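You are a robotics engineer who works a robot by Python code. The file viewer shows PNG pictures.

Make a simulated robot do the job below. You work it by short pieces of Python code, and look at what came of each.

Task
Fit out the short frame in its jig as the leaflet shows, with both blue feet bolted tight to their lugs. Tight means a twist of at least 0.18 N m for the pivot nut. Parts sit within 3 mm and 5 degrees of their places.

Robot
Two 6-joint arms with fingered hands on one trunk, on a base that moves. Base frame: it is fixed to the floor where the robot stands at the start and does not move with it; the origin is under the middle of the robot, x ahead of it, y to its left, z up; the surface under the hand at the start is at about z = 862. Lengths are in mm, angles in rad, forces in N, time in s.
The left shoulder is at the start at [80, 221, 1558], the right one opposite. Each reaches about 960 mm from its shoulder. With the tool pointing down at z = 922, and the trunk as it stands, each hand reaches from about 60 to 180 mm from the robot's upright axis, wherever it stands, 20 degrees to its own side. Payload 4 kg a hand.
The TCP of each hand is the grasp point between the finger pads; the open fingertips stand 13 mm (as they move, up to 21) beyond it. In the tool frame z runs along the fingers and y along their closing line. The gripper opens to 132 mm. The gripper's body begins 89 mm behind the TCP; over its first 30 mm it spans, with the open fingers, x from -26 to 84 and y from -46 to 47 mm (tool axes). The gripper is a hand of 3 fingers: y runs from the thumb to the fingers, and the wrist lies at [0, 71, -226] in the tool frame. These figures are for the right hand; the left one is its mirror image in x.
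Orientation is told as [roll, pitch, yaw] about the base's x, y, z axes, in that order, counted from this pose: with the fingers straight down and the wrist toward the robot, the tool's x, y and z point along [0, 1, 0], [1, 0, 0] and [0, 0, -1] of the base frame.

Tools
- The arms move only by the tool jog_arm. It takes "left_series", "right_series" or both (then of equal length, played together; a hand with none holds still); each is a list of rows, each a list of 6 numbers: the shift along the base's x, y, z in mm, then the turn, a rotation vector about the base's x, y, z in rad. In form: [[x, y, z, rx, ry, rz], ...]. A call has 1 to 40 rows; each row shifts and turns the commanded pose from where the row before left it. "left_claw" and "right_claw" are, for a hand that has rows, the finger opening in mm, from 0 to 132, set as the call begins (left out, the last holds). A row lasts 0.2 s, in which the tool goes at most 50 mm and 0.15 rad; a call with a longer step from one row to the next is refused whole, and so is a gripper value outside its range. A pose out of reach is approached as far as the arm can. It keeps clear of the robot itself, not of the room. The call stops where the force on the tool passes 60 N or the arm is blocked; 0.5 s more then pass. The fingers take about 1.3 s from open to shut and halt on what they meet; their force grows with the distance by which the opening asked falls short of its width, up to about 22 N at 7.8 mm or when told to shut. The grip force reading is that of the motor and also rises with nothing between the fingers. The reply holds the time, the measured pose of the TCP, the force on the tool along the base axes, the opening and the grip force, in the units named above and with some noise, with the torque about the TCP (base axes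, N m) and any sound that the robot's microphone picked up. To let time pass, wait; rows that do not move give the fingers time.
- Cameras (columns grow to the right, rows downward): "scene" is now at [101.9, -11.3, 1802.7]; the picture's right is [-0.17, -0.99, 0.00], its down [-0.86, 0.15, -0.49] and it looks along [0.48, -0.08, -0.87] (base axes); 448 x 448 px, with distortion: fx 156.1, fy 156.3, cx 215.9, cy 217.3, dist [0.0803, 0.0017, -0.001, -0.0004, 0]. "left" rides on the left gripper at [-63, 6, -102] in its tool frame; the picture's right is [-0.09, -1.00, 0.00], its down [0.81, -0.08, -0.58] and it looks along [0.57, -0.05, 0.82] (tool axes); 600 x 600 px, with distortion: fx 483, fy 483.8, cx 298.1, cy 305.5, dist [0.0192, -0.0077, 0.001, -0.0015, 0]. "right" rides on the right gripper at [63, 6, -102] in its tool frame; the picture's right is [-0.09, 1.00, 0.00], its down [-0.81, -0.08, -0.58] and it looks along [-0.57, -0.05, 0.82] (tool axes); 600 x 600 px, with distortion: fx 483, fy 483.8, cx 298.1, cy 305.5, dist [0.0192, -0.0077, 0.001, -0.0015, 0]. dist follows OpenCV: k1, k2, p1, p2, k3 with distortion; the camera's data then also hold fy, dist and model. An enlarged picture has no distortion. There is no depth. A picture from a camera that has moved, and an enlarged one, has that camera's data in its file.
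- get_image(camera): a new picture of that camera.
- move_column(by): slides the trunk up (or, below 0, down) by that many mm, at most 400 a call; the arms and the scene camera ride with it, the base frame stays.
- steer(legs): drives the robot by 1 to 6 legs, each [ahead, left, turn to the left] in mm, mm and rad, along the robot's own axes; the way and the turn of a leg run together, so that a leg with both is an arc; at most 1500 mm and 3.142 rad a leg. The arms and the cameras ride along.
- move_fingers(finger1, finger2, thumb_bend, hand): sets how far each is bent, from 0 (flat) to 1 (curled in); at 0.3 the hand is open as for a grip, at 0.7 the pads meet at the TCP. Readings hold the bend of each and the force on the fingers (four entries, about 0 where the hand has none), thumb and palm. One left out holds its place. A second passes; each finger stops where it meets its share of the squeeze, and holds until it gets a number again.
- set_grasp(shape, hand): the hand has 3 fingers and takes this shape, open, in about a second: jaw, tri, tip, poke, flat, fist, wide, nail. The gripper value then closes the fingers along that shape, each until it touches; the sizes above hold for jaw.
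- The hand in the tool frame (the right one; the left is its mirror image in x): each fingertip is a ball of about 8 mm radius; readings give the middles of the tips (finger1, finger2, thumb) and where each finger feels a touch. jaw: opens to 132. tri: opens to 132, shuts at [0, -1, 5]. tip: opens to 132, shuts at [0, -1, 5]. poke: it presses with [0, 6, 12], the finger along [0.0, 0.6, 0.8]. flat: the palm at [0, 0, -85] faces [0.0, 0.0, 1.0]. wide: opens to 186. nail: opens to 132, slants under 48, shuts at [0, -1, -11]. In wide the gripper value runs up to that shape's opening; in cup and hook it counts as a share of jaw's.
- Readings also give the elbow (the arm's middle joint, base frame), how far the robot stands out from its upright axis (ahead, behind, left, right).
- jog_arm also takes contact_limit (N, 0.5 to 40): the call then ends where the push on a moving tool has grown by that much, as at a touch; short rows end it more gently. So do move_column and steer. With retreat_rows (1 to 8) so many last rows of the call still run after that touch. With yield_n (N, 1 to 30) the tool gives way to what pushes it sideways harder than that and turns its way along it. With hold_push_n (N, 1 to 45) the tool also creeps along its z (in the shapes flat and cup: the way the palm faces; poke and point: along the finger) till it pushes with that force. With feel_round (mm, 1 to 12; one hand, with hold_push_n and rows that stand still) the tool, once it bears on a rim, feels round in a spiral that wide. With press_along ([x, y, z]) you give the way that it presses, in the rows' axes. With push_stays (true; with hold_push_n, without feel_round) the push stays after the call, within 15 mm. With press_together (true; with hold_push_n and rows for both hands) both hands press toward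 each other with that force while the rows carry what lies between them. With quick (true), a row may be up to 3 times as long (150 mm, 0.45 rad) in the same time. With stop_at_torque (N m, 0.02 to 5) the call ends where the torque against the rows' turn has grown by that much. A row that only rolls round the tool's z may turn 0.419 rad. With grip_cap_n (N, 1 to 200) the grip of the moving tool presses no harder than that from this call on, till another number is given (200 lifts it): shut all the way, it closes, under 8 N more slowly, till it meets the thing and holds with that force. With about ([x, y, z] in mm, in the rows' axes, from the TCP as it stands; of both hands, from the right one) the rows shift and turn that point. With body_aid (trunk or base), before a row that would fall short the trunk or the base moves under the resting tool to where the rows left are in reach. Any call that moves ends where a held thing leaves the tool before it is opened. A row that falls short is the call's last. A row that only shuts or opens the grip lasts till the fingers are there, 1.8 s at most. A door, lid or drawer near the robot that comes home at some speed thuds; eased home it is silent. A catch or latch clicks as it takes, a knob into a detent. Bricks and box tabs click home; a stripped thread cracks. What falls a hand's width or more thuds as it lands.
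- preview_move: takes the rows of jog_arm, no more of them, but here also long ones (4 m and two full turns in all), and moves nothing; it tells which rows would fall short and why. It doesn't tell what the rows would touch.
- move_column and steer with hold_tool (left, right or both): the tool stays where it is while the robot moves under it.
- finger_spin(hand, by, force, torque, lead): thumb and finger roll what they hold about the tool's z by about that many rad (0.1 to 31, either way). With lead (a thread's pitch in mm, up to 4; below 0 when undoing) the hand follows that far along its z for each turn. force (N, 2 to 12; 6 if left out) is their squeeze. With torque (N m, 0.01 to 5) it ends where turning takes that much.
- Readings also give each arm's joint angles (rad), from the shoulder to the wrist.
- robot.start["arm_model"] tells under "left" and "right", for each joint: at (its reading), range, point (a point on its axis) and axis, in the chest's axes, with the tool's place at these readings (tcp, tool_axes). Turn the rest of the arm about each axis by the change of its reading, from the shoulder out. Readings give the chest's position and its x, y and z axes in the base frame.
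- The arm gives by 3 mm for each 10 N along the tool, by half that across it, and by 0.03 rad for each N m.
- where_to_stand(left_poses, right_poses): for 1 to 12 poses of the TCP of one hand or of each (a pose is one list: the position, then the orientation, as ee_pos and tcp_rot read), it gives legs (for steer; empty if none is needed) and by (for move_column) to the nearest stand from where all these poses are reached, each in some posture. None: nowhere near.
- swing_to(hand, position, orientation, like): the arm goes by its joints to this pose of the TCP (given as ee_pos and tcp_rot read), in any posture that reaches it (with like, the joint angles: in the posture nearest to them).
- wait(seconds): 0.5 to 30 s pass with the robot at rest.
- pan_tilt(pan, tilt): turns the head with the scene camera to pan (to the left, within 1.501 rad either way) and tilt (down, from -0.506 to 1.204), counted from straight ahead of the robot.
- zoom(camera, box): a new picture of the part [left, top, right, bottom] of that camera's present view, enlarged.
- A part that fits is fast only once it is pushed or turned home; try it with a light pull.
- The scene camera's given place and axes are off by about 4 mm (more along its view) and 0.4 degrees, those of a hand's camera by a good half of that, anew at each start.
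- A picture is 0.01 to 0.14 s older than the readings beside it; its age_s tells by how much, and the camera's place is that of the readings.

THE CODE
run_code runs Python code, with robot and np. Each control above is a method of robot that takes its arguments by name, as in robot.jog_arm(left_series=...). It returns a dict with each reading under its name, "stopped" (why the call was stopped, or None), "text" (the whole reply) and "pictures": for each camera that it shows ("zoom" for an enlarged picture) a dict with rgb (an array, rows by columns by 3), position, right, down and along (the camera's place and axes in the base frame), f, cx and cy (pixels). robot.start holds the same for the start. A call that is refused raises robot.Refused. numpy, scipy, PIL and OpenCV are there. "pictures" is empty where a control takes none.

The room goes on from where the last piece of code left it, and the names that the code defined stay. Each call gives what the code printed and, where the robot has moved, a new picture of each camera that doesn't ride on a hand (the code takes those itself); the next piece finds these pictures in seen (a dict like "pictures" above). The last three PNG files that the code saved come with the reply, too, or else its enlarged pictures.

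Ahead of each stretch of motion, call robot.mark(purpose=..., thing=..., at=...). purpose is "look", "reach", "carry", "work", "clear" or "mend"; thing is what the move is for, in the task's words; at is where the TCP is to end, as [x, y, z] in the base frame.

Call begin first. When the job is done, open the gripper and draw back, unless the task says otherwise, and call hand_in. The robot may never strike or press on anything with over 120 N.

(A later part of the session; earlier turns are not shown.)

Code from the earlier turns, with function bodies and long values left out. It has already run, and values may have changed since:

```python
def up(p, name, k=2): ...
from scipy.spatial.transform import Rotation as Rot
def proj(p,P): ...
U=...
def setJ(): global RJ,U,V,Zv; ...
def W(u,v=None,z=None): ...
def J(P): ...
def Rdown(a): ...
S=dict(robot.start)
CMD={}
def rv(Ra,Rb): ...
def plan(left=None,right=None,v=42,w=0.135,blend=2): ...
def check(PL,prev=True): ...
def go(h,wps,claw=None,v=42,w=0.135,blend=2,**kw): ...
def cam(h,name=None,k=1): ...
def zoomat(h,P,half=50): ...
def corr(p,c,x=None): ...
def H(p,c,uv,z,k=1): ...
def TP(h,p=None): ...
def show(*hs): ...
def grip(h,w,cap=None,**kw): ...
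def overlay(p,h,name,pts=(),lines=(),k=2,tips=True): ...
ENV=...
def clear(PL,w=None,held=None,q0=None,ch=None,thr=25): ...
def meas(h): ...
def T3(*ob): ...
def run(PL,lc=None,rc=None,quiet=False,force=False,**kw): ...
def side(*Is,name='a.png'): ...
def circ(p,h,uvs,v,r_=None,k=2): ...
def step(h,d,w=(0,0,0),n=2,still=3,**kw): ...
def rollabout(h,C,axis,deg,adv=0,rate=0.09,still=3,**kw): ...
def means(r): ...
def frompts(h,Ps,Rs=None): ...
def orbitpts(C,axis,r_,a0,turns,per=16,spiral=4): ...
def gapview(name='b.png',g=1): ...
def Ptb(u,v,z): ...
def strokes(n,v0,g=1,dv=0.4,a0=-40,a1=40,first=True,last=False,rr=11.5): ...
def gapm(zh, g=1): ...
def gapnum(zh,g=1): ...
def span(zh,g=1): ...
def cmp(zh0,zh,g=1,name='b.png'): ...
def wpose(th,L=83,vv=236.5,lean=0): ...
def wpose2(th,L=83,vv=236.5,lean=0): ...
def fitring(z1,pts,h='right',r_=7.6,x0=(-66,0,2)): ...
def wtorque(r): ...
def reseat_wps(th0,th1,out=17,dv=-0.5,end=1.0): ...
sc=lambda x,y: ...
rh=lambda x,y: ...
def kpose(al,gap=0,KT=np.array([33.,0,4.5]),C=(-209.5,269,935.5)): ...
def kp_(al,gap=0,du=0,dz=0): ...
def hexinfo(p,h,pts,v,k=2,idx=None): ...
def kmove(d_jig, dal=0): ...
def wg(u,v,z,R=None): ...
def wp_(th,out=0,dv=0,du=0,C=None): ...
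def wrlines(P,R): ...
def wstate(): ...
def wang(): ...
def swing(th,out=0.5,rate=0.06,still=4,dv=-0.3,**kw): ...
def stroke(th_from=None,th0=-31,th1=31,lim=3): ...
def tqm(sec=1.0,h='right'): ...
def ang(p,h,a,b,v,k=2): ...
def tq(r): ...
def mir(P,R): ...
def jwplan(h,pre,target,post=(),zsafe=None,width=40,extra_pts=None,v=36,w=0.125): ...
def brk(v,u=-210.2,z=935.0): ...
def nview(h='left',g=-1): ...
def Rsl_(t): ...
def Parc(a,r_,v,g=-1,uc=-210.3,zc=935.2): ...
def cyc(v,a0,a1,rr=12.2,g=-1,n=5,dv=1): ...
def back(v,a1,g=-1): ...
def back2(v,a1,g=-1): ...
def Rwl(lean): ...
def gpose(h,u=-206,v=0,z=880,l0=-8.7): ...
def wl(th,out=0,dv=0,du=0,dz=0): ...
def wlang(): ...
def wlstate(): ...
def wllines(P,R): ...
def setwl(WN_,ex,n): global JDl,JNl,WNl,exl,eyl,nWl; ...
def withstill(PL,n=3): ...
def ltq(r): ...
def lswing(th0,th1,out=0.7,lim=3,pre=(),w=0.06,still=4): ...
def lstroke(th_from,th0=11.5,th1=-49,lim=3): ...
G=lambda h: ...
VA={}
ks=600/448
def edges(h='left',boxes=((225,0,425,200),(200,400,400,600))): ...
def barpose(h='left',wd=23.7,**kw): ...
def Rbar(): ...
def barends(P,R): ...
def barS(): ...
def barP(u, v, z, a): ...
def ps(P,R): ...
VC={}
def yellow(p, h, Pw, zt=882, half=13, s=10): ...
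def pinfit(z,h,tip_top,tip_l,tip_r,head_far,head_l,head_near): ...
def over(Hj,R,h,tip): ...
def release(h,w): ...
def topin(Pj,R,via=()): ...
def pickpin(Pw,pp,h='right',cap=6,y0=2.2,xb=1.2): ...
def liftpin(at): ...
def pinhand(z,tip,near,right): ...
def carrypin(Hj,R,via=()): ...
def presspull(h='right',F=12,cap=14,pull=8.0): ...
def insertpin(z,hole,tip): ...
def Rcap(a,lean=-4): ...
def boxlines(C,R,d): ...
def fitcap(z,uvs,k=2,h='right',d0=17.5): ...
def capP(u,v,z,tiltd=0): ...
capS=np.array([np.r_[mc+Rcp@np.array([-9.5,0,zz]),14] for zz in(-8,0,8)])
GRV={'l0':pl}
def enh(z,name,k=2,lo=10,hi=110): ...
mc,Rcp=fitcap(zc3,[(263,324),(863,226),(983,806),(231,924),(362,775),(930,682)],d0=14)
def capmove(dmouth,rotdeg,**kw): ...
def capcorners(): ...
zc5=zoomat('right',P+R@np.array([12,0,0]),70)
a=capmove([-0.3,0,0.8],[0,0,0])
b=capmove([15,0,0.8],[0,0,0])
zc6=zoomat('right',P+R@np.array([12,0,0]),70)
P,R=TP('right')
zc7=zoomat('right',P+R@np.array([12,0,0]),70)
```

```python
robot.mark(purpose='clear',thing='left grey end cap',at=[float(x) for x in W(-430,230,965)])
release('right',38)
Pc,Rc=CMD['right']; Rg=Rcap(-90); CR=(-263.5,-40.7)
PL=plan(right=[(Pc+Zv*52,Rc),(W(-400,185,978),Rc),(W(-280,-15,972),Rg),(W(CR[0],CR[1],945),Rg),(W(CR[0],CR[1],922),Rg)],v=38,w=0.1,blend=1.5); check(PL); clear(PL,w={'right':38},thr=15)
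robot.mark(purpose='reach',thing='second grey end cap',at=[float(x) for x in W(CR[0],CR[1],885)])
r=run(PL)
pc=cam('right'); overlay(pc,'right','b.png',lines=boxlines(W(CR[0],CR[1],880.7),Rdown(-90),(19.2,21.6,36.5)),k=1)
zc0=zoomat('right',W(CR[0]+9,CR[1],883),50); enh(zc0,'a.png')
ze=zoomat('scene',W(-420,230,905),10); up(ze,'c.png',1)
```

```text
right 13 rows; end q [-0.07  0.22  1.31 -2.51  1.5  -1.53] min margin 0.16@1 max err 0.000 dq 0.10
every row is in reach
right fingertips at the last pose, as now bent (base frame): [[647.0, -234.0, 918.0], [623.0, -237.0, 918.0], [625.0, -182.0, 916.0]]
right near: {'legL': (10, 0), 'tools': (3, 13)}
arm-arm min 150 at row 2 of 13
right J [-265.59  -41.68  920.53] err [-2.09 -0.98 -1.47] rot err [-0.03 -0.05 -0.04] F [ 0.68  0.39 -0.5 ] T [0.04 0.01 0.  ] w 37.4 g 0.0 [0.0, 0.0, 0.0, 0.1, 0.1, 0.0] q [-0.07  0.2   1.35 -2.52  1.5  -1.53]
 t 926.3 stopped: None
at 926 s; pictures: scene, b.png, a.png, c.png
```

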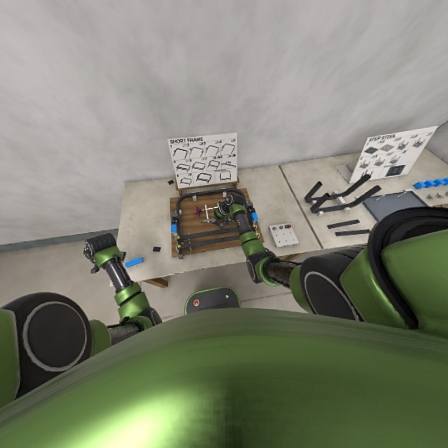

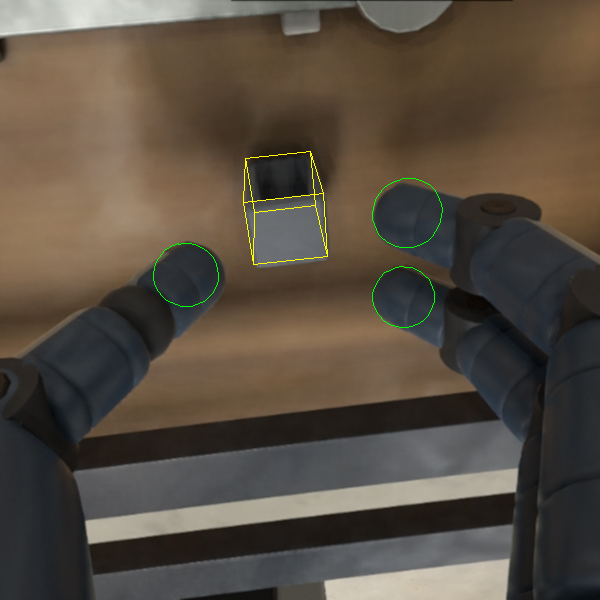

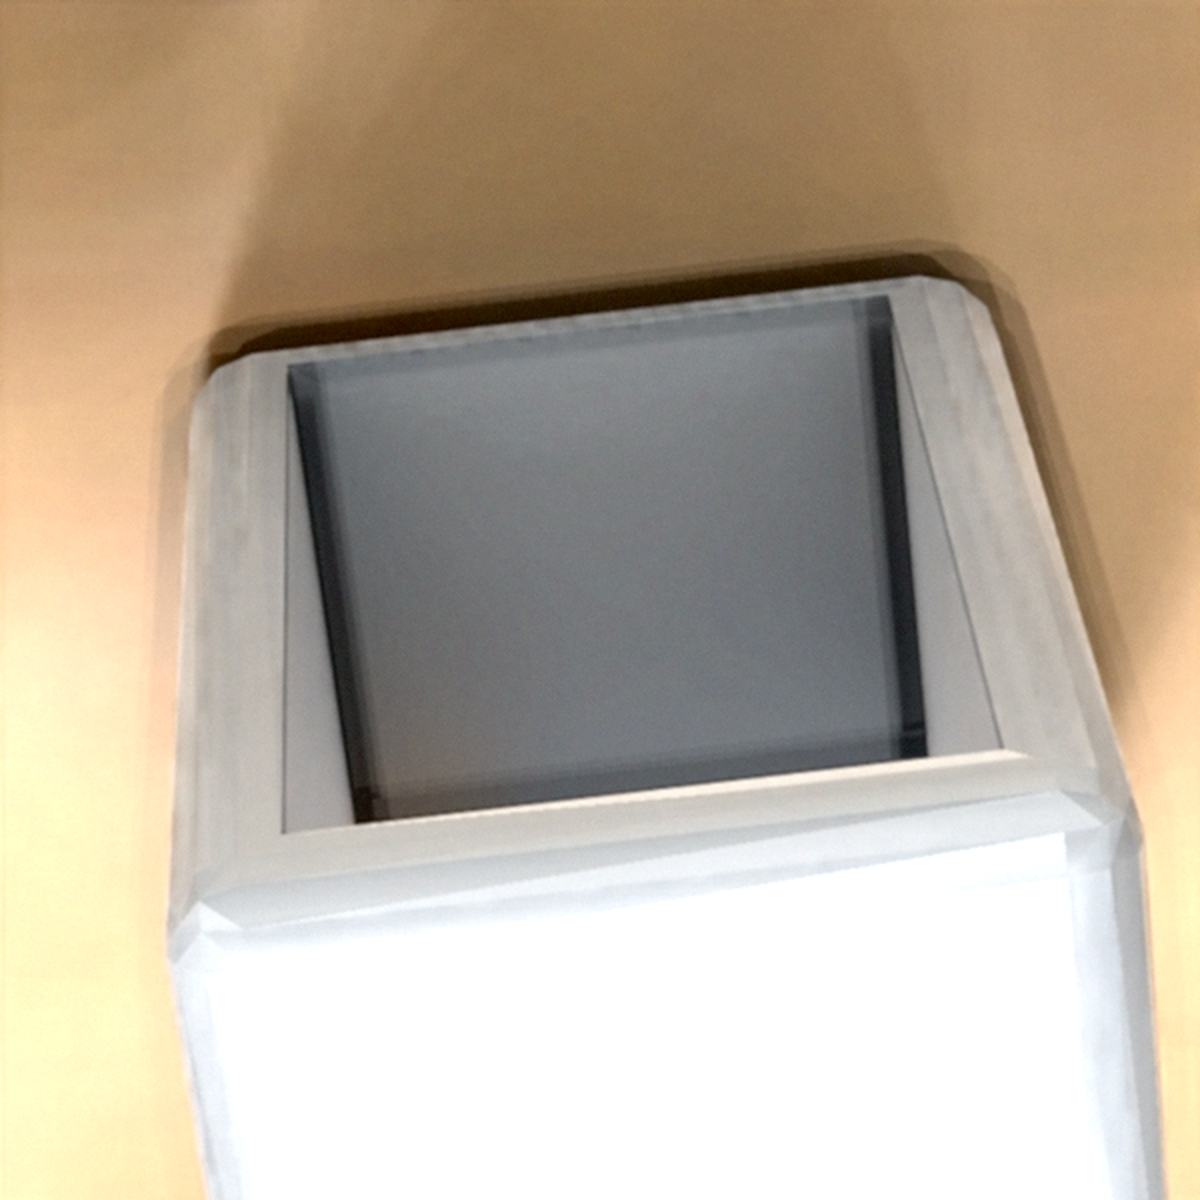

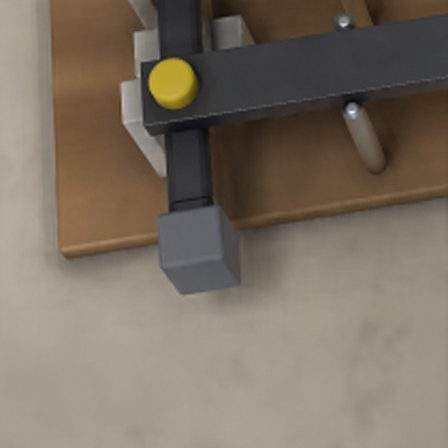

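```python
m0,r0_=fitcap(zc0,[(288,365),(888,296),(1002,750),(282,833)]); P,R=TP('right',zc0); print(J(P+R@m0),np.degrees(rv(Rdown(-90),R@r0_)@RJ))
Pc,Rc=CMD['right']; M=P+R@m0
tgt=np.r_[(M-U*9.6)[:2],882.5]-Rg@np.array([0,-0.5,4.3])
r=go('right',[(Pc+(tgt-P)*[1,1,0.4],Rg),(Pc+(tgt-P),Rg)],v=12,blend=1,contact_limit=3)
assert not r['stopped']
r=grip('right',0,cap=12); print(S['right_touch'])
mc,Rcp=np.array([10.3,-0.2,6.3]),Rot.from_rotvec(np.radians([3,0,-2.5])).as_matrix()
Pc,Rc=CMD['right']; Pe,Re=capP(-448,-231,905)
PL=plan(right=[(Pc+Zv*60,Rc),(W(-285,-55,978),Rdown(-95)),(W(-400,-180,976),Rcap(-100)),(Pe+RJ@np.array([0,6,52]),Rcap(-96)),(Pe+RJ@np.array([0,0,22]),Re),(Pe,Re)],v=32,w=0.1,blend=1.5)
check(PL); clear(PL,w={'right':20},held={'right':capS},thr=15)
print([J(P+R@(mc+Rcp@np.array([0,0,18.3]))).round(0) for P,R in zip(*PL['right'][1:])])
```

```text
mouth [10.79 -3.49 39.68] rot deg [ 3.87 -0.05  0.04] depth 17.5 rms 0.08
[-254.76  -41.    880.7 ] [-0.16 -0.01 -0.08]
right J [-265.22  -41.35  887.67] err [-1.49  0.18  0.27] rot err [-0.03 -0.11 -0.01] F [ 1.24  0.7  -0.8 ] T [-0.02  0.01  0.  ] w 37.4 g 0.1 [0.1, 0.1, 0.1, 0.1, 0.1, 0.1] q [-0.07  0.22  1.22 -2.51  1.42 -1.59]
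 t 928.2 stopped: None
right J [-265.25  -41.46  887.67] err [-1.11 -0.27  0.34] rot err [-0.01 -0.02 -0.01] F [-0.38  0.17 -0.4 ] T [0.02 0.02 0.02] w 20.1 g 12.0 [5.6, 6.0, 0.0, 0.0, 11.4, 0.0] q [-0.07  0.22  1.22 -2.51  1.42 -1.59]
 t 929.7 stopped: None
   > left_mean force: [-0.26, -0.08, -0.11]
   > right_mean force: [0.03, 0.05, 0.06]
   tips [[12.0, 18.6, 5.5], [-12.6, 16.9, 4.7], [0.4, -17.0, 3.6]]
[[9.9, 12.3, 4.2], [-9.9, 12.4, 4.1], [0.0, -10.3, 4.1]]
right 14 rows; end q [ 0.56 -0.2   1.75 -2.56  1.85 -2.  ] min margin 0.09@11 max err 0.000 dq 0.12
every row is in reach
right fingertips at the last pose, as now bent (base frame): [[487.0, -445.0, 908.0], [463.0, -447.0, 908.0], [471.0, -411.0, 908.0]]
right near: {'table': (7, 0), 'board': (-3, 0), 'legR': (6, 14), 'pinsR': (12, 9), 'tools': (-14, 0)}
arm-arm min 297 at row 12 of 14
[array([-254.,  -42.,  863.]), array([-254.,  -42.,  874.]), array([-254.,  -42.,  903.]), array([-261.,  -46.,  932.]), array([-278.,  -59.,  950.]), array([-299.,  -82.,  953.]), array([-320., -105.,  953.]), array([-342., -129.,  952.]), array([-364., -153.,  952.]), array([-385., -176.,  951.]), array([-409., -197.,  947.]), array([-434., -215.,  942.]), array([-447., -228.,  925.]), array([-448., -231.,  898.]), array([-448., -231.,  887.])]
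at 930 s; pictures: scene
```

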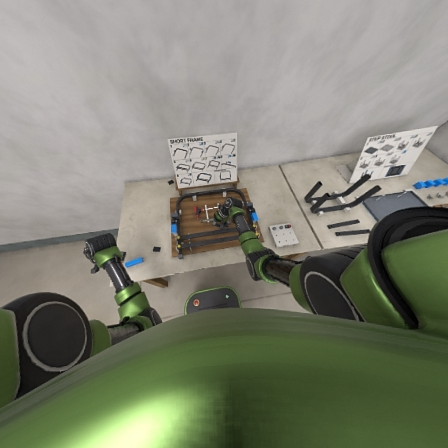

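```python
robot.mark(purpose='carry',thing='second grey end cap',at=[float(x) for x in W(-429,-231,911)])
r=run(PL); print(S['right_touch'])
P,R=TP('right'); zc3=zoomat('right',P+R@np.array([12,0,4]),68); enh(zc3,'a.png')
```

```text
right J [-458.56 -230.26  911.95] err [-0.27  0.16  0.66] rot err [-0.03  0.31  0.07] F [ 1.16 -0.31 -0.7 ] T [ 0.01 -0.01  0.02] w 20.2 g 12.7 [5.6, 5.9, 0.1, 0.0, 11.2, 0.0] q [ 0.56 -0.21  1.76 -2.56  1.86 -2.  ]
 t 933.1 stopped: None
[[10.3, 11.5, 3.0], [-10.2, 11.4, 4.2], [0.2, -10.8, 4.1]]
at 933 s; pictures: scene, a.png
```

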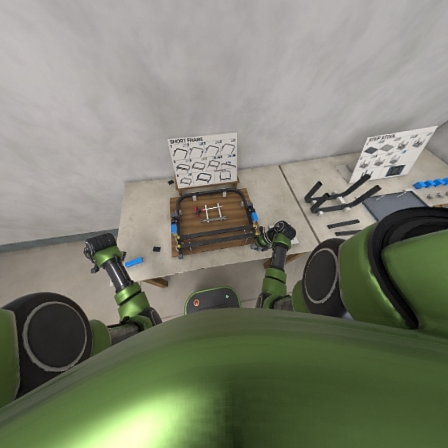

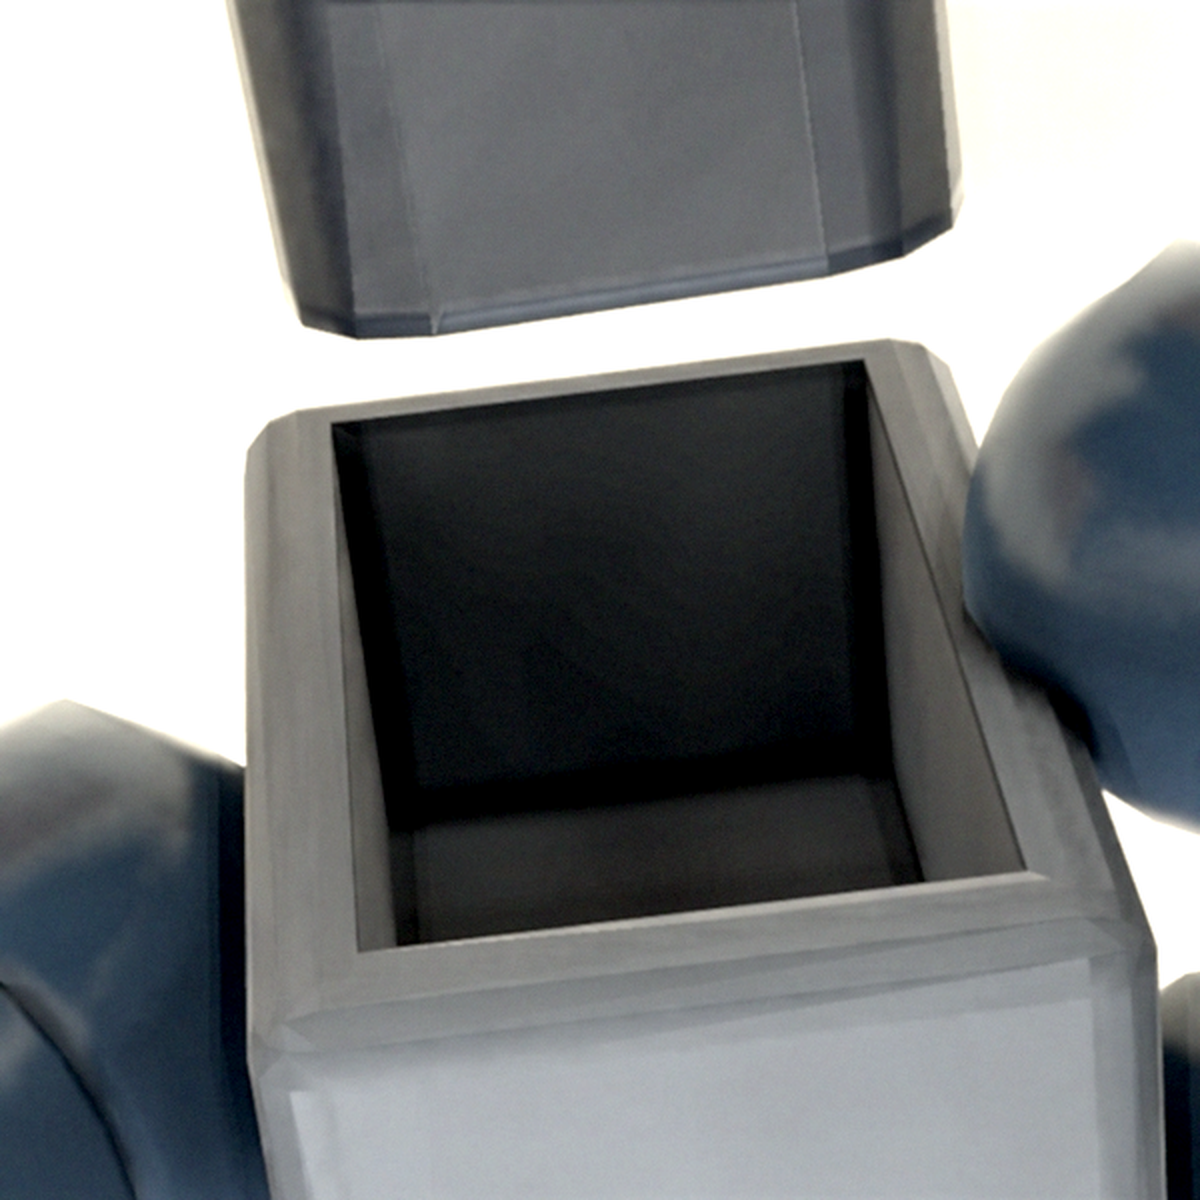

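```python
mc,Rcp=fitcap(zc3,[(331,423),(864,359),(1026,871),(358,951),(391,831),(895,766)],d0=14)
P,R=TP('right',zc3); M=J(P+R@mc); rot=np.degrees(rv(Rdown(-90),R@Rcp)@RJ); print('mouth J',M,'rot',rot)
F_=[H(zc3,'right',p,920.5,2) for p in ((435,335),(829,276))]; print(F_,(F_[0]-F_[1])[1]); sil=[H(zc3,'right',p,917.5,2).round(2) for p in ((283,275),(962,180))]; print(sil,(sil[0]-sil[1])[1])
vc=(F_[0]+F_[1])[1]/2; ue=(F_[0]+F_[1])[0]/2
d=np.array([ue-2.8-M[0],vc-M[1],905.4-M[2]]); print(d)
a=capmove(d*[0.5,1,1],-rot); b=capmove(d,-rot)
r=go('right',[a,b],v=5,w=0.03,blend=1,contact_limit=2)
P,R=TP('right'); zc4=zoomat('right',P+R@np.array([12,0,0]),70); enh(zc4,'a.png')
```

```text
mouth [9.73 0.81 5.6 ] rot deg [ 4.65 -0.37 -0.05] depth 14.1 rms 0.53
mouth J [-448.91 -231.78  906.36] rot [ 1.62  0.59 -2.39]
[array([-433.99, -228.39,  920.5 ]), array([-434.  , -237.43,  920.5 ])] 9.03841104213268
[array([-433.21, -224.98,  917.5 ]), array([-433.41, -240.87,  917.5 ])] 15.890000000000015
[12.11 -1.13 -0.96]
right J [-446.89 -231.87  909.96] err [-0.37 -0.19 -0.76] rot err [-0.04 -0.1   0.15] F [-0.18  0.13  0.6 ] T [ 0.01 -0.02  0.  ] w 20.2 g 11.9 [5.4, 5.9, 0.0, 0.1, 11.2, 0.0] q [ 0.52 -0.19  1.75 -2.59  1.84 -2.02]
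 t 934.3 stopped: None
at 934 s; pictures: scene, a.png
```

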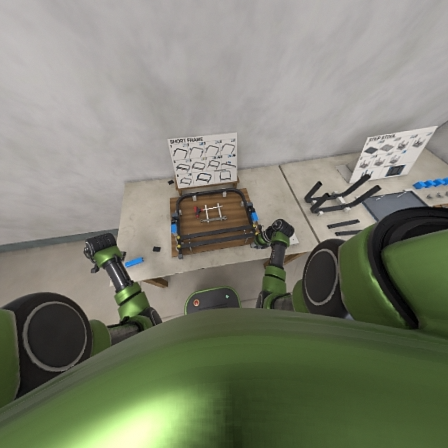

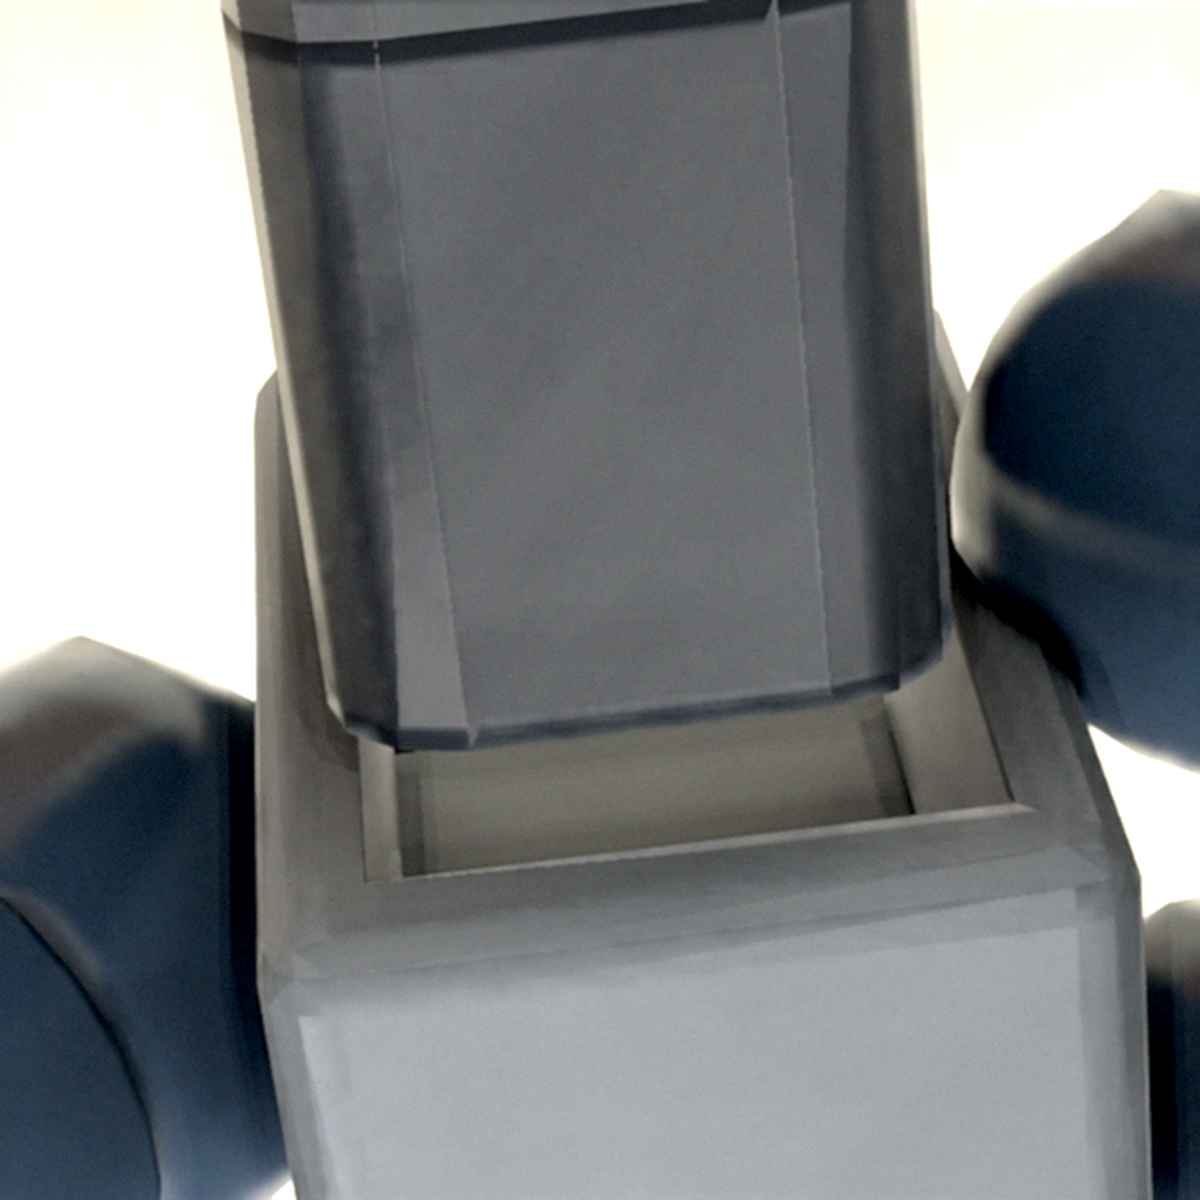

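```python
P,R=TP('right',zc4); M=J(P+R@mc)
print('pred top corners',[((proj(corr(zc4,'right'),X)+0.5)*2-0.5).round(0) for X in capcorners()])
zt=J(capcorners()[0])[2]; ob=[H(zc4,'right',p,zt,2).round(2) for p in ((365,882),(1015,802))]; print('obs',ob,(ob[0]-ob[1])[1])
F_=[H(zc4,'right',p,920.5,2).round(2) for p in ((470,749),(831,695))]; w=(F_[0]-F_[1])[1]; print(F_,w,'leg top z',920.5+(w-8.9)/0.095)
sil=[H(zc4,'right',p,917.5,2).round(2) for p in ((325,690),(951,610))]; print(sil,(sil[0]-sil[1])[1],917.5+((sil[0]-sil[1])[1]-15.74)/0.163+3)
print('mouth',M,'leg v',(F_[0]+F_[1])[1]/2,'cap v',(ob[0]+ob[1])[1]/2)
```

```text
pred top corners [array([364., 882.]), array([1014.,  802.])]
obs [array([-437.18, -224.92,  920.69]), array([-437.15, -241.33,  920.69])] 16.410000000000025
[array([-433.92, -227.96,  920.5 ]), array([-433.64, -236.94,  920.5 ])] 8.97999999999999 leg top z 921.3421052631578
[array([-433.36, -224.49,  917.5 ]), array([-433.24, -240.36,  917.5 ])] 15.870000000000005 921.29754601227
mouth [-437.1  -233.11  904.54] leg v -232.45 cap v -233.125
at 934 s; pictures: none, as the robot has not moved
```

```python
robot.mark(purpose='work',thing='second grey end cap',at=[float(x) for x in W(-429,-231,911)])
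a=capmove([1,0.65,1.3],[0,0,0]); b=capmove([20,0.65,1.3],[0,0,0])
r=run(withstill(plan(right=[a,b],v=2.4,blend=0.5),2),contact_limit=3); print(S['right_touch'])
P,R=TP('right'); print('mouth',J(P+R@mc)); zc5=zoomat('right',P+R@np.array([12,0,0]),70); side(enh(zc4,'a.png',k=1),enh(zc5,'a.png',k=1),name='a.png')
```

```text
right J [-429.62 -232.29  911.48] err [-1.2  -0.64 -0.06] rot err [-0.03  0.    0.  ] F [ 1.54 -1.08  0.  ] T [-0.    0.04 -0.01] w 18.0 g 11.9 [5.8, 5.8, 0.1, 0.0, 10.7, 0.0] q [ 0.5  -0.15  1.72 -2.58  1.84 -2.  ]
 t 936.9 stopped: stopped in row 11 (right hand): the force on the tool changed by as much as was asked; the commanded pose now lies on the row's line, as far along as the tool got
   > heard: snap
   > stopped in row 11 (right hand): the force on the tool changed by as much as was asked; the commanded pose now lies on the row's line, as far along as the tool got
[[11.2, 11.5, 4.5], [-9.6, 11.5, 5.2], [0.1, -10.4, 5.5]]
mouth [-419.83 -233.53  906.06]
at 937 s; pictures: scene, a.png
```

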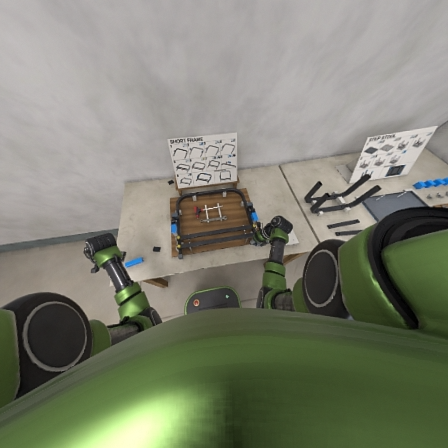

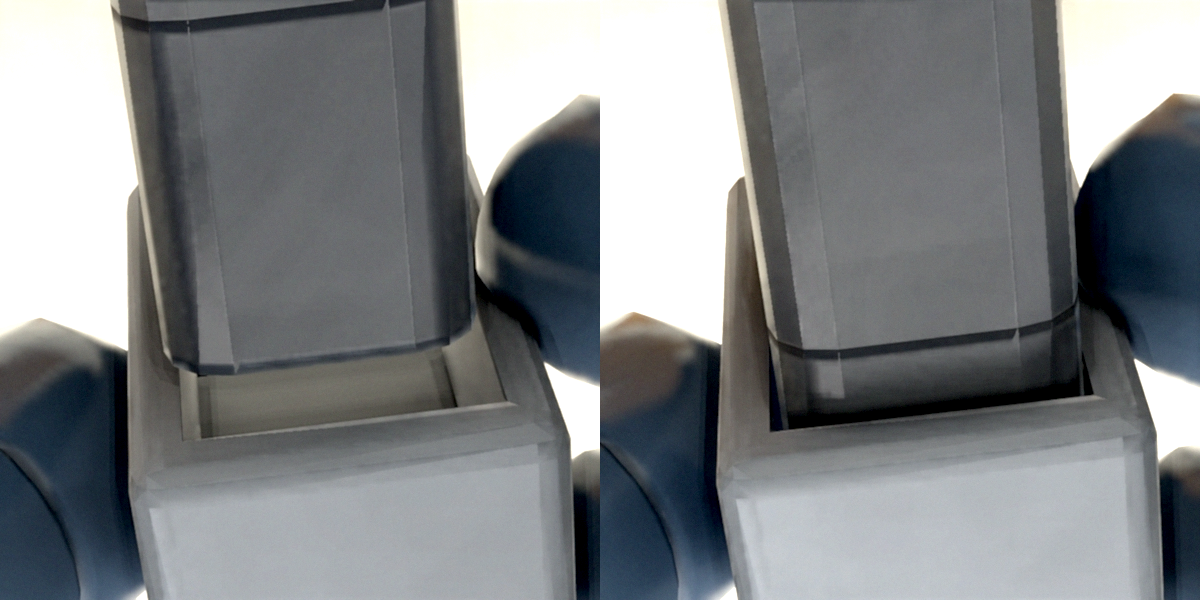

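```python
r=step('right',[3.0,0,0],n=1,still=3); print(J(meas('right')[0]))
r=step('right',[-5.0,0,0],n=2,still=3); print(J(meas('right')[0]),S['right_touch'])
VE={}
for n,P,hf in (('bcapN',W(-346,379,855),7),('bcapF',W(183,280,855),7),('grip',W(-402,500,860),14),('boxR',W(-175,-243,957),7),('boxL',W(-175,243,957),7)):
    VE[n]=zoomat('scene',P,hf)
side(VE['bcapN'],VE['bcapF'],VE['grip'],name='a.png'); side(VC['boxL'],VE['boxL'],VA['boxR'],name='b.png'); side(VC['boxR'],VE['boxR'],name='c.png')
```

```text
left meanF [-0.01 -0.18  0.06] fingers [0.0, 0.0, 0.1, 0.0, 0.1, 0.1] T [-0.02  0.   -0.02]
right meanF [-3.56 -0.2   2.84] fingers [5.1, 6.8, 0.0, 0.1, 11.0, 0.1] T [0.02 0.01 0.04]
  t 937.8 None
[-428.95 -230.94  911.69]
left meanF [-0.04  0.01 -0.44] fingers [0.1, 0.1, 0.0, 0.0, 0.1, 0.0] T [0.   0.06 0.01]
right meanF [3.58 0.48 0.82] fingers [5.5, 5.3, 0.1, 0.0, 11.5, 0.0] T [0.05 0.   0.  ]
  t 938.9 None
[-429.67 -231.25  911.  ] [[11.0, 11.8, 3.2], [-9.0, 11.3, 5.3], [-0.3, -11.1, 4.8]]
at 939 s; pictures: scene, a.png, b.png, c.png
```

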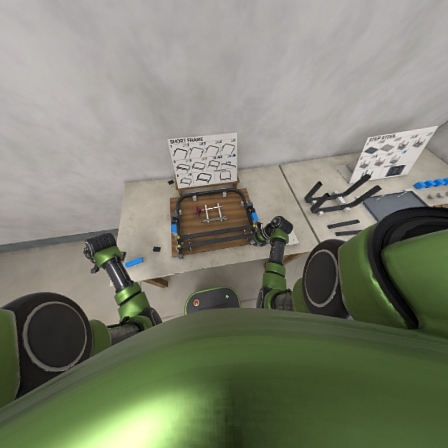

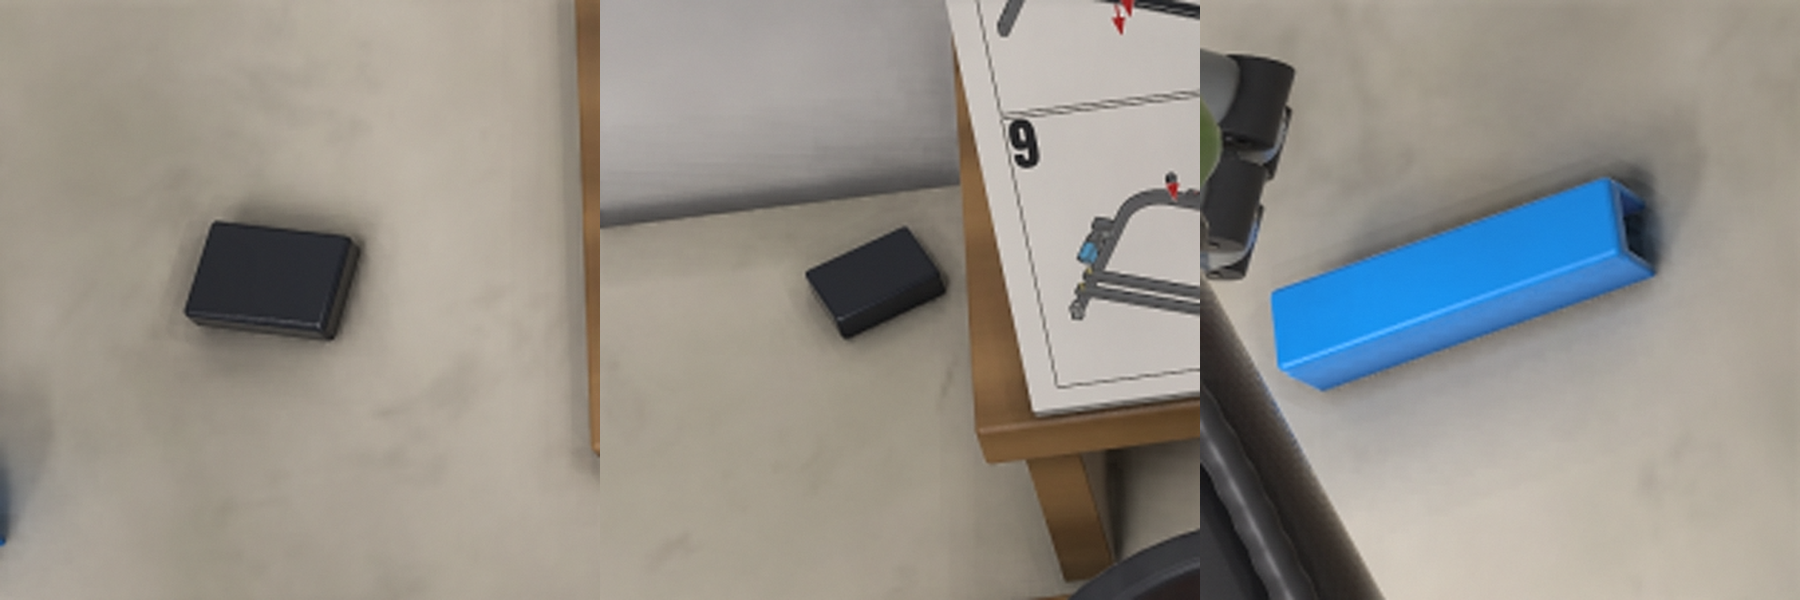

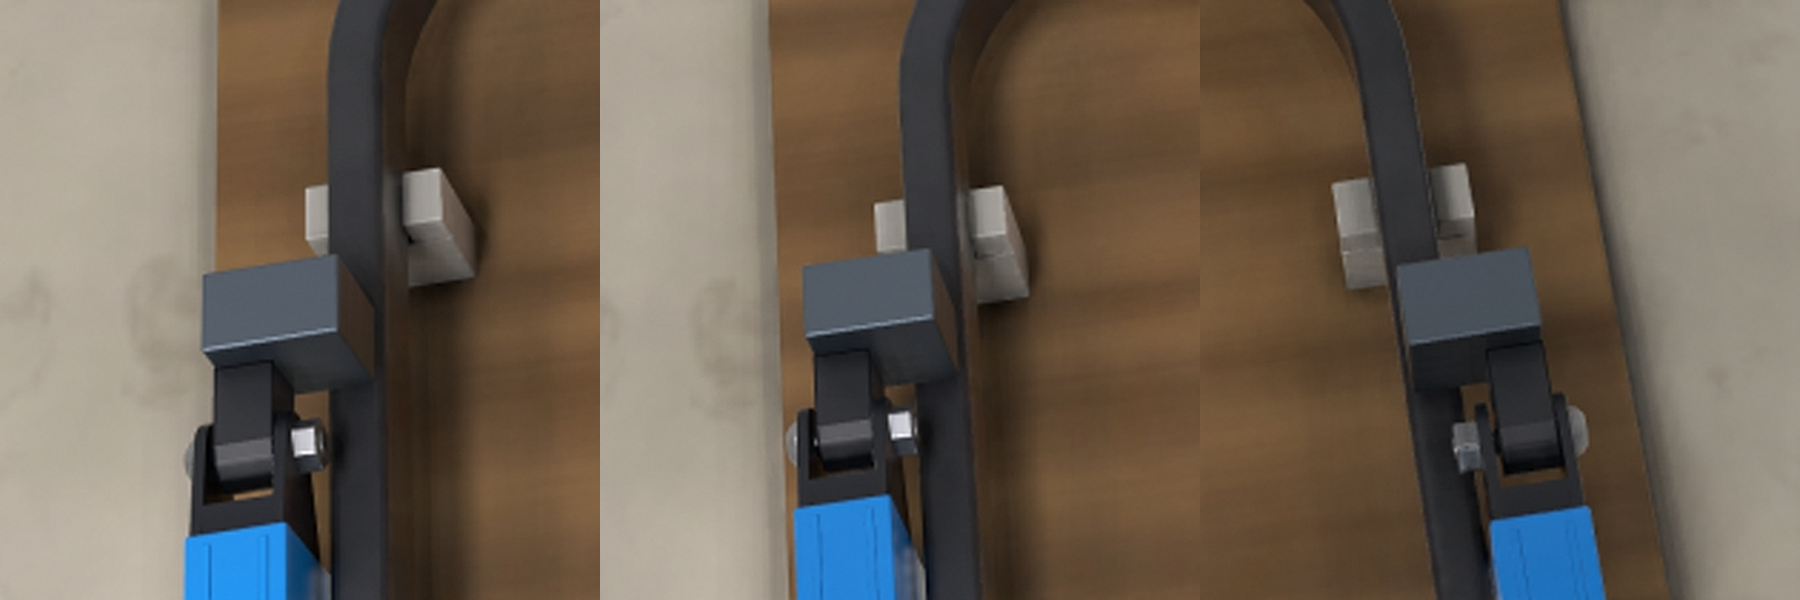

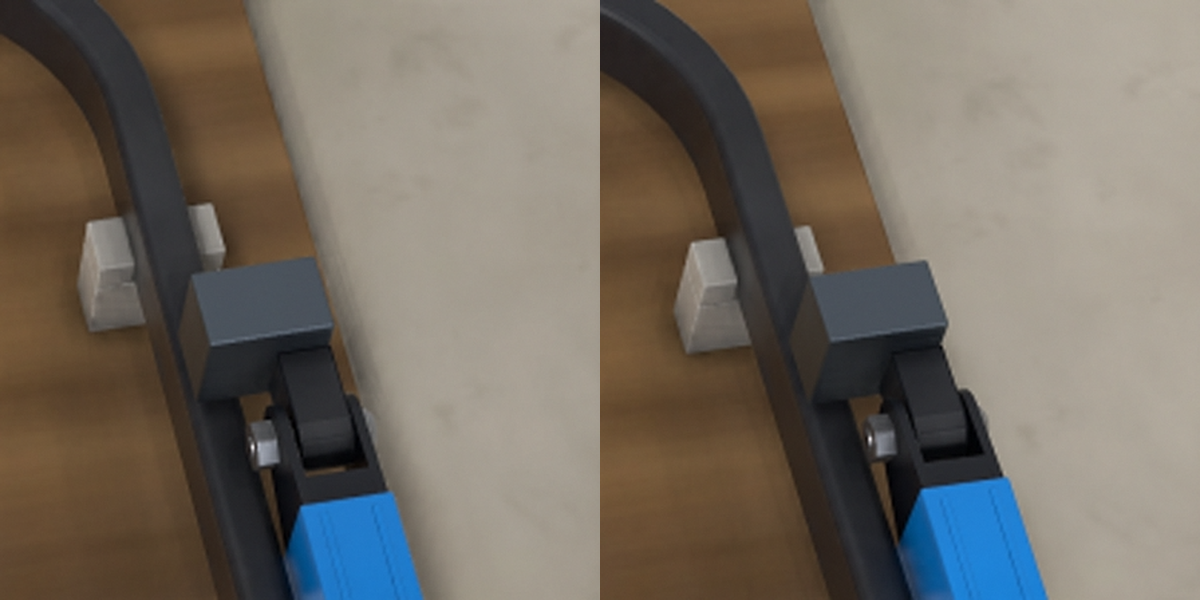

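```python
def quad(p,uvs,z,k=ks,c='scene'):
    Y=np.array([H(p,c,b,z,k) for b in uvs]); e=(Y[0]-Y[1]+Y[3]-Y[2]); print('  ',Y.round(1)[:,:2].tolist(),'c',Y.mean(0).round(1),'sides',[float(np.linalg.norm(Y[i]-Y[(i+1)%4]).round(1)) for i in range(4)],'long dir %.1f'%np.degrees(np.arctan2(e[1],e[0]))); return Y
print('near cap')
for z_ in (860,863): quad(VE['bcapN'],[(212,221),(353,235),(323,325),(184,313)],z_); quad(VC['bcapN'],[(207,212),(353,229),(317,327),(171,313)],z_)
print('bottom',H(VE['bcapN'],'scene',(333,340),850,ks),H(VE['bcapN'],'scene',(196,326),850,ks),H(VE['bcapN'],'scene',(361,247),850,ks))
print('far cap')
for z_ in (860,863): quad(VE['bcapF'],[(205,270),(308,225),(342,274),(237,321)],z_); quad(VC['bcapF'],[(209,282),(318,231),(350,283),(241,333)],z_)
print('bottom',H(VE['bcapF'],'scene',(245,340),850,ks),H(VE['bcapF'],'scene',(347,291),850,ks))
print('boxes')
quad(VC['boxL'],[(204,274),(335,254),(339,329),(203,349)],956.7); quad(VE['boxL'],[(204,267),(327,249),(334,317),(207,335)],956.7)
quad(VA['boxR'],[(197,265),(327,247),(340,325),(210,344)],956.7); quad(VC['boxR'],[(191,275),(315,257),(333,327),(209,345)],956.7); quad(VE['boxR'],[(208,277),(327,260),(347,324),(229,341)],956.7)
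print([T3((VA['boxR'],'scene',a,ks),(VE['boxR'],'scene',b,ks))[0].round(1) for a,b in zip([(197,265),(327,247),(340,325),(210,344)],[(208,277),(327,260),(347,324),(229,341)])])
print('grip')
for z_ in (870,875): quad(VE['grip'],[(70,291),(408,175),(421,252),(78,369)],z_); quad(VC['grip'],[(81,299),(402,184),(410,256),(87,373)],z_); quad(GRV['l0'],[(316,116),(128,168),(149,213),(327,163)],z_,1,'left')
print('bottom',H(VE['grip'],'scene',(122,390),850,ks),H(VE['grip'],'scene',(456,273),850,ks))
```

```text
near cap
   [[-322.8, 393.1], [-333.7, 353.4], [-359.0, 361.8], [-349.0, 400.4]] c [-341.1  377.2  860. ] sides [41.2, 26.6, 39.9, 27.1] long dir 75.1
   [[-322.9, 392.3], [-334.4, 352.9], [-359.4, 361.3], [-348.9, 400.2]] c [-341.4  376.7  860. ] sides [41.1, 26.4, 40.3, 27.2] long dir 74.3
   [[-324.0, 392.1], [-334.8, 352.5], [-360.0, 360.9], [-350.1, 399.4]] c [-342.2  376.2  863. ] sides [41.0, 26.5, 39.8, 27.1] long dir 75.1
   [[-323.8, 391.0], [-335.3, 351.7], [-360.3, 360.0], [-349.8, 398.8]] c [-342.3  375.4  863. ] sides [41.0, 26.3, 40.2, 27.1] long dir 74.3
bottom [-360.27  361.98  850.  ] [-349.68  400.4   850.  ] [-333.85  354.07  850.  ]
far cap
   [[190.9, 299.2], [206.4, 261.8], [181.0, 250.6], [165.0, 288.5]] c [185.8 275.  860. ] sides [40.5, 27.8, 41.1, 28.0] long dir 112.8
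   [[190.0, 299.0], [206.5, 261.6], [181.3, 250.7], [165.6, 287.9]] c [185.8 274.8 860. ] sides [40.9, 27.5, 40.3, 26.8] long dir 113.4
   [[188.0, 298.5], [203.6, 261.2], [178.2, 250.1], [162.2, 287.8]] c [183.  274.4 863. ] sides [40.4, 27.7, 41.0, 27.9] long dir 112.8
   [[187.4, 298.0], [203.9, 260.7], [178.7, 249.9], [163.1, 286.9]] c [183.3 273.9 863. ] sides [40.8, 27.4, 40.2, 26.7] long dir 113.4
bottom [164.72 288.1  850.  ] [181.93 250.98 850.  ]
boxes
   [[-164.0, 259.8], [-163.9, 224.3], [-187.1, 223.4], [-186.9, 259.8]] c [-175.4  241.8  956.7] sides [35.4, 23.2, 36.4, 22.9] long dir 89.9
   [[-164.3, 259.4], [-164.0, 224.3], [-187.0, 223.5], [-187.0, 259.3]] c [-175.6  241.6  956.7] sides [35.1, 23.0, 35.8, 22.7] long dir 90.2
   [[-162.9, -225.3], [-163.3, -261.2], [-186.7, -261.1], [-186.5, -225.5]] c [-174.8 -243.3  956.7] sides [36.0, 23.4, 35.6, 23.6] long dir 89.5
   [[-163.8, -225.3], [-164.0, -261.9], [-187.4, -261.2], [-187.1, -225.0]] c [-175.6 -243.4  956.7] sides [36.7, 23.3, 36.2, 23.3] long dir 89.6
   [[-163.8, -225.2], [-163.6, -262.2], [-186.9, -261.7], [-187.0, -225.3]] c [-175.3 -243.6  956.7] sides [37.1, 23.3, 36.4, 23.2] long dir 90.2
[array([-162.7, -225.4,  955.6]), array([-164.6, -261.2,  958.8]), array([-187.5, -261.1,  958. ]), array([-186.3, -225.6,  955.8])]
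grip
   [[-396.8, 545.0], [-379.7, 457.1], [-401.7, 452.6], [-418.3, 540.8]] c [-399.1  498.9  870. ] sides [89.5, 22.5, 89.8, 22.0] long dir 100.8
   [[-397.6, 545.0], [-380.6, 456.9], [-401.8, 452.6], [-418.7, 540.2]] c [-399.7  498.7  870. ] sides [89.7, 21.6, 89.3, 21.6] long dir 101.0
   [[-419.6, 540.3], [-403.5, 451.3], [-380.5, 455.0], [-398.3, 544.0]] c [-400.5  497.7  870. ] sides [90.4, 23.3, 90.7, 21.6] long dir 100.8
   [[-398.4, 542.5], [-381.4, 455.1], [-403.3, 450.6], [-419.8, 538.4]] c [-400.7  496.6  875. ] sides [89.0, 22.4, 89.3, 21.8] long dir 100.8
   [[-398.9, 542.0], [-381.9, 454.4], [-403.0, 450.0], [-419.8, 537.2]] c [-400.9  495.9  875. ] sides [89.2, 21.5, 88.8, 21.5] long dir 101.0
   [[-420.8, 540.2], [-405.1, 453.3], [-382.6, 456.9], [-400.0, 543.9]] c [-402.2  498.6  875. ] sides [88.4, 22.8, 88.7, 21.1] long dir 100.8
bottom [-420.07  538.46  850.  ] [-402.91  450.78  850.  ]
at 939 s; pictures: none, as the robot has not moved
```

```python
print(ENV); print(S.keys()); show()
p=robot.get_image(camera='scene')['pictures']['scene']; up(p,'a.png',2)
print(S.get('pan, tilt'), [ (k,S[k]) for k in S if 'head' in k or 'pan' in k or 'robot' in k or 'chest' in k])
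z=zoomat('scene',W(120,0,1100),half=60); up(z,'b.png',2)
```

```text
{'table': [(-512, 225), (-2000, 615), (0, 851)], 'board': [(-408, 32), (-288, 288), (0, 862.4)], 'legL': [(-437, -60), (223.5, 237.5), (0, 922)], 'legR': [(-437, -60), (-237.5, -223.5), (0, 922)], 'bow': [(-7, 7), (-180, 180), (0, 922)], 'cornL': [(-60, 0), (180, 237), (0, 922)], 'cornR': [(-60, 0), (-237, -180), (0, 922)], 'boxL': [(-187, -163), (225, 261), (920, 957.5)], 'boxR': [(-187, -163), (-261, -225), (920, 957.5)], 'lugL': [(-220, -187), (246, 262), (927, 947)], 'lugR': [(-220, -187), (-262, -246), (927, 947)], 'pinsL': [(-400, -300), (160, 172), (0, 935)], 'pinsR': [(-400, -300), (-172, -160), (0, 935)], 'tools': [(-280, -75), (-95, 130), (0, 903)], 'tray': [(-455, -310), (-490, -345), (0, 888)], 'leaf1': [(45, 300), (-225, 225), (0, 1010)], 'leaf2': [(75, 300), (-225, 225), (0, 1100)], 'leaf3': [(105, 300), (-225, 225), (0, 1260)], 'stool': [(-300, -40), (-1100, -620), (0, 1010)], 'wall': [(232, 999), (-3000, 3000), (0, 3000)], 'footR': [(-294, -237.5), (-266.4, -239.7), (908, 950.6)], 'footL': [(-294, -237.5), (239.7, 266.4), (908, 950.6)], 'earR': [(-237.5, -200.6), (-265.6, -240.4), (920, 948)], 'restR': [(-281, -238), (-266, -242), (0, 920)], 'stopsR': [(-388, -311), (-250, -242), (0, 935)], 'earL': [(-237.5, -200.6), (240.4, 265.6), (920, 948)], 'restL': [(-281, -238), (242, 266), (0, 920)], 'stopsL': [(-388, -311), (242, 250), (0, 935)]}
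dict_keys(['stopped', 'text', 'time_s', 'left_ee_pos', 'left_tcp_rot', 'left_contact_force', 'left_torque', 'left_width', 'left_finger_force', 'left_shape', 'left_bend', 'left_finger forces', 'left_fingertips', 'left_joint angles', 'left_elbow', 'right_ee_pos', 'right_tcp_rot', 'right_contact_force', 'right_torque', 'right_width', 'right_finger_force', 'right_shape', 'right_bend', 'right_finger forces', 'right_fingertips', 'right_joint angles', 'right_elbow', 'trunk travel left (down, up)', 'robot x, y, heading', 'stands out', 'chest position', 'chest axes', 'head pan, tilt', 'pictures', 'arm_model', "left joints allow a turn about the tool's z of", "right joints allow a turn about the tool's z of", 'left_mean force', 'right_mean force', 'right_touch', 'left_touch', 'left hand out of reach, approached as far as the arm can', 'stopped in row 8 (right hand)', 'stopped in row 9 (right hand)', 'stopped in row 7 (right hand)', 'stopped in row 4 (right hand)', 'stopped in row 6 (right hand)', 'stopped in row 5 (left hand)', 'stopped in row 5 (right hand)', 'stopped in row 10 (left hand)', 'stopped in row 10 (right hand)', 'right hand out of reach, approached as far as the arm can', 'stopped in row 1 (right hand)', 'stopped in row 6 (left hand)', 'the left tool went since the first touch', 'stopped in row 13 (right hand)', 'stopped in row 4 (left hand)', 'stopped in row 9 (left hand)', 'stopped in row 3 (left hand)', 'stopped in row 8 (left hand)', 'stopped in row 12 (right hand)', 'heard', 'stopped in row 11 (right hand)'])
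left J [-407.94  532.52  989.03] err [-0.73 -0.18  0.09] rot err [-0.   -0.    0.05] F [-0.12 -0.69 -0.1 ] T [0.   0.06 0.01] w 34.2 g 0.1 [0.1, 0.1, 0.0, 0.0, 0.1, 0.0] q [ 0.47 -0.13  1.9  -0.55 -1.34 -2.21]
right J [-430.68 -230.22  911.01] err [-0.26  1.43 -0.53] rot err [ 0.17 -0.15 -0.04] F [5.09 1.23 1.5 ] T [0.05 0.   0.  ] w 17.5 g 12.3 [5.5, 5.3, 0.1, 0.0, 11.5, 0.0] q [ 0.5  -0.15  1.72 -2.58  1.84 -2.  ]
 t 938.9 stopped: None
None [('robot x, y, heading', [80.1, -172.6, 0.177]), ('chest position', [85.0, -172.4, 1558.5]), ('chest axes', [[0.9841, 0.1774, -0.0017], [-0.1774, 0.9841, -0.0002], [0.0016, 0.0005, 1.0]]), ('head pan, tilt', [-0.171, 1.061])]
at 939 s; pictures: a.png, b.png
```

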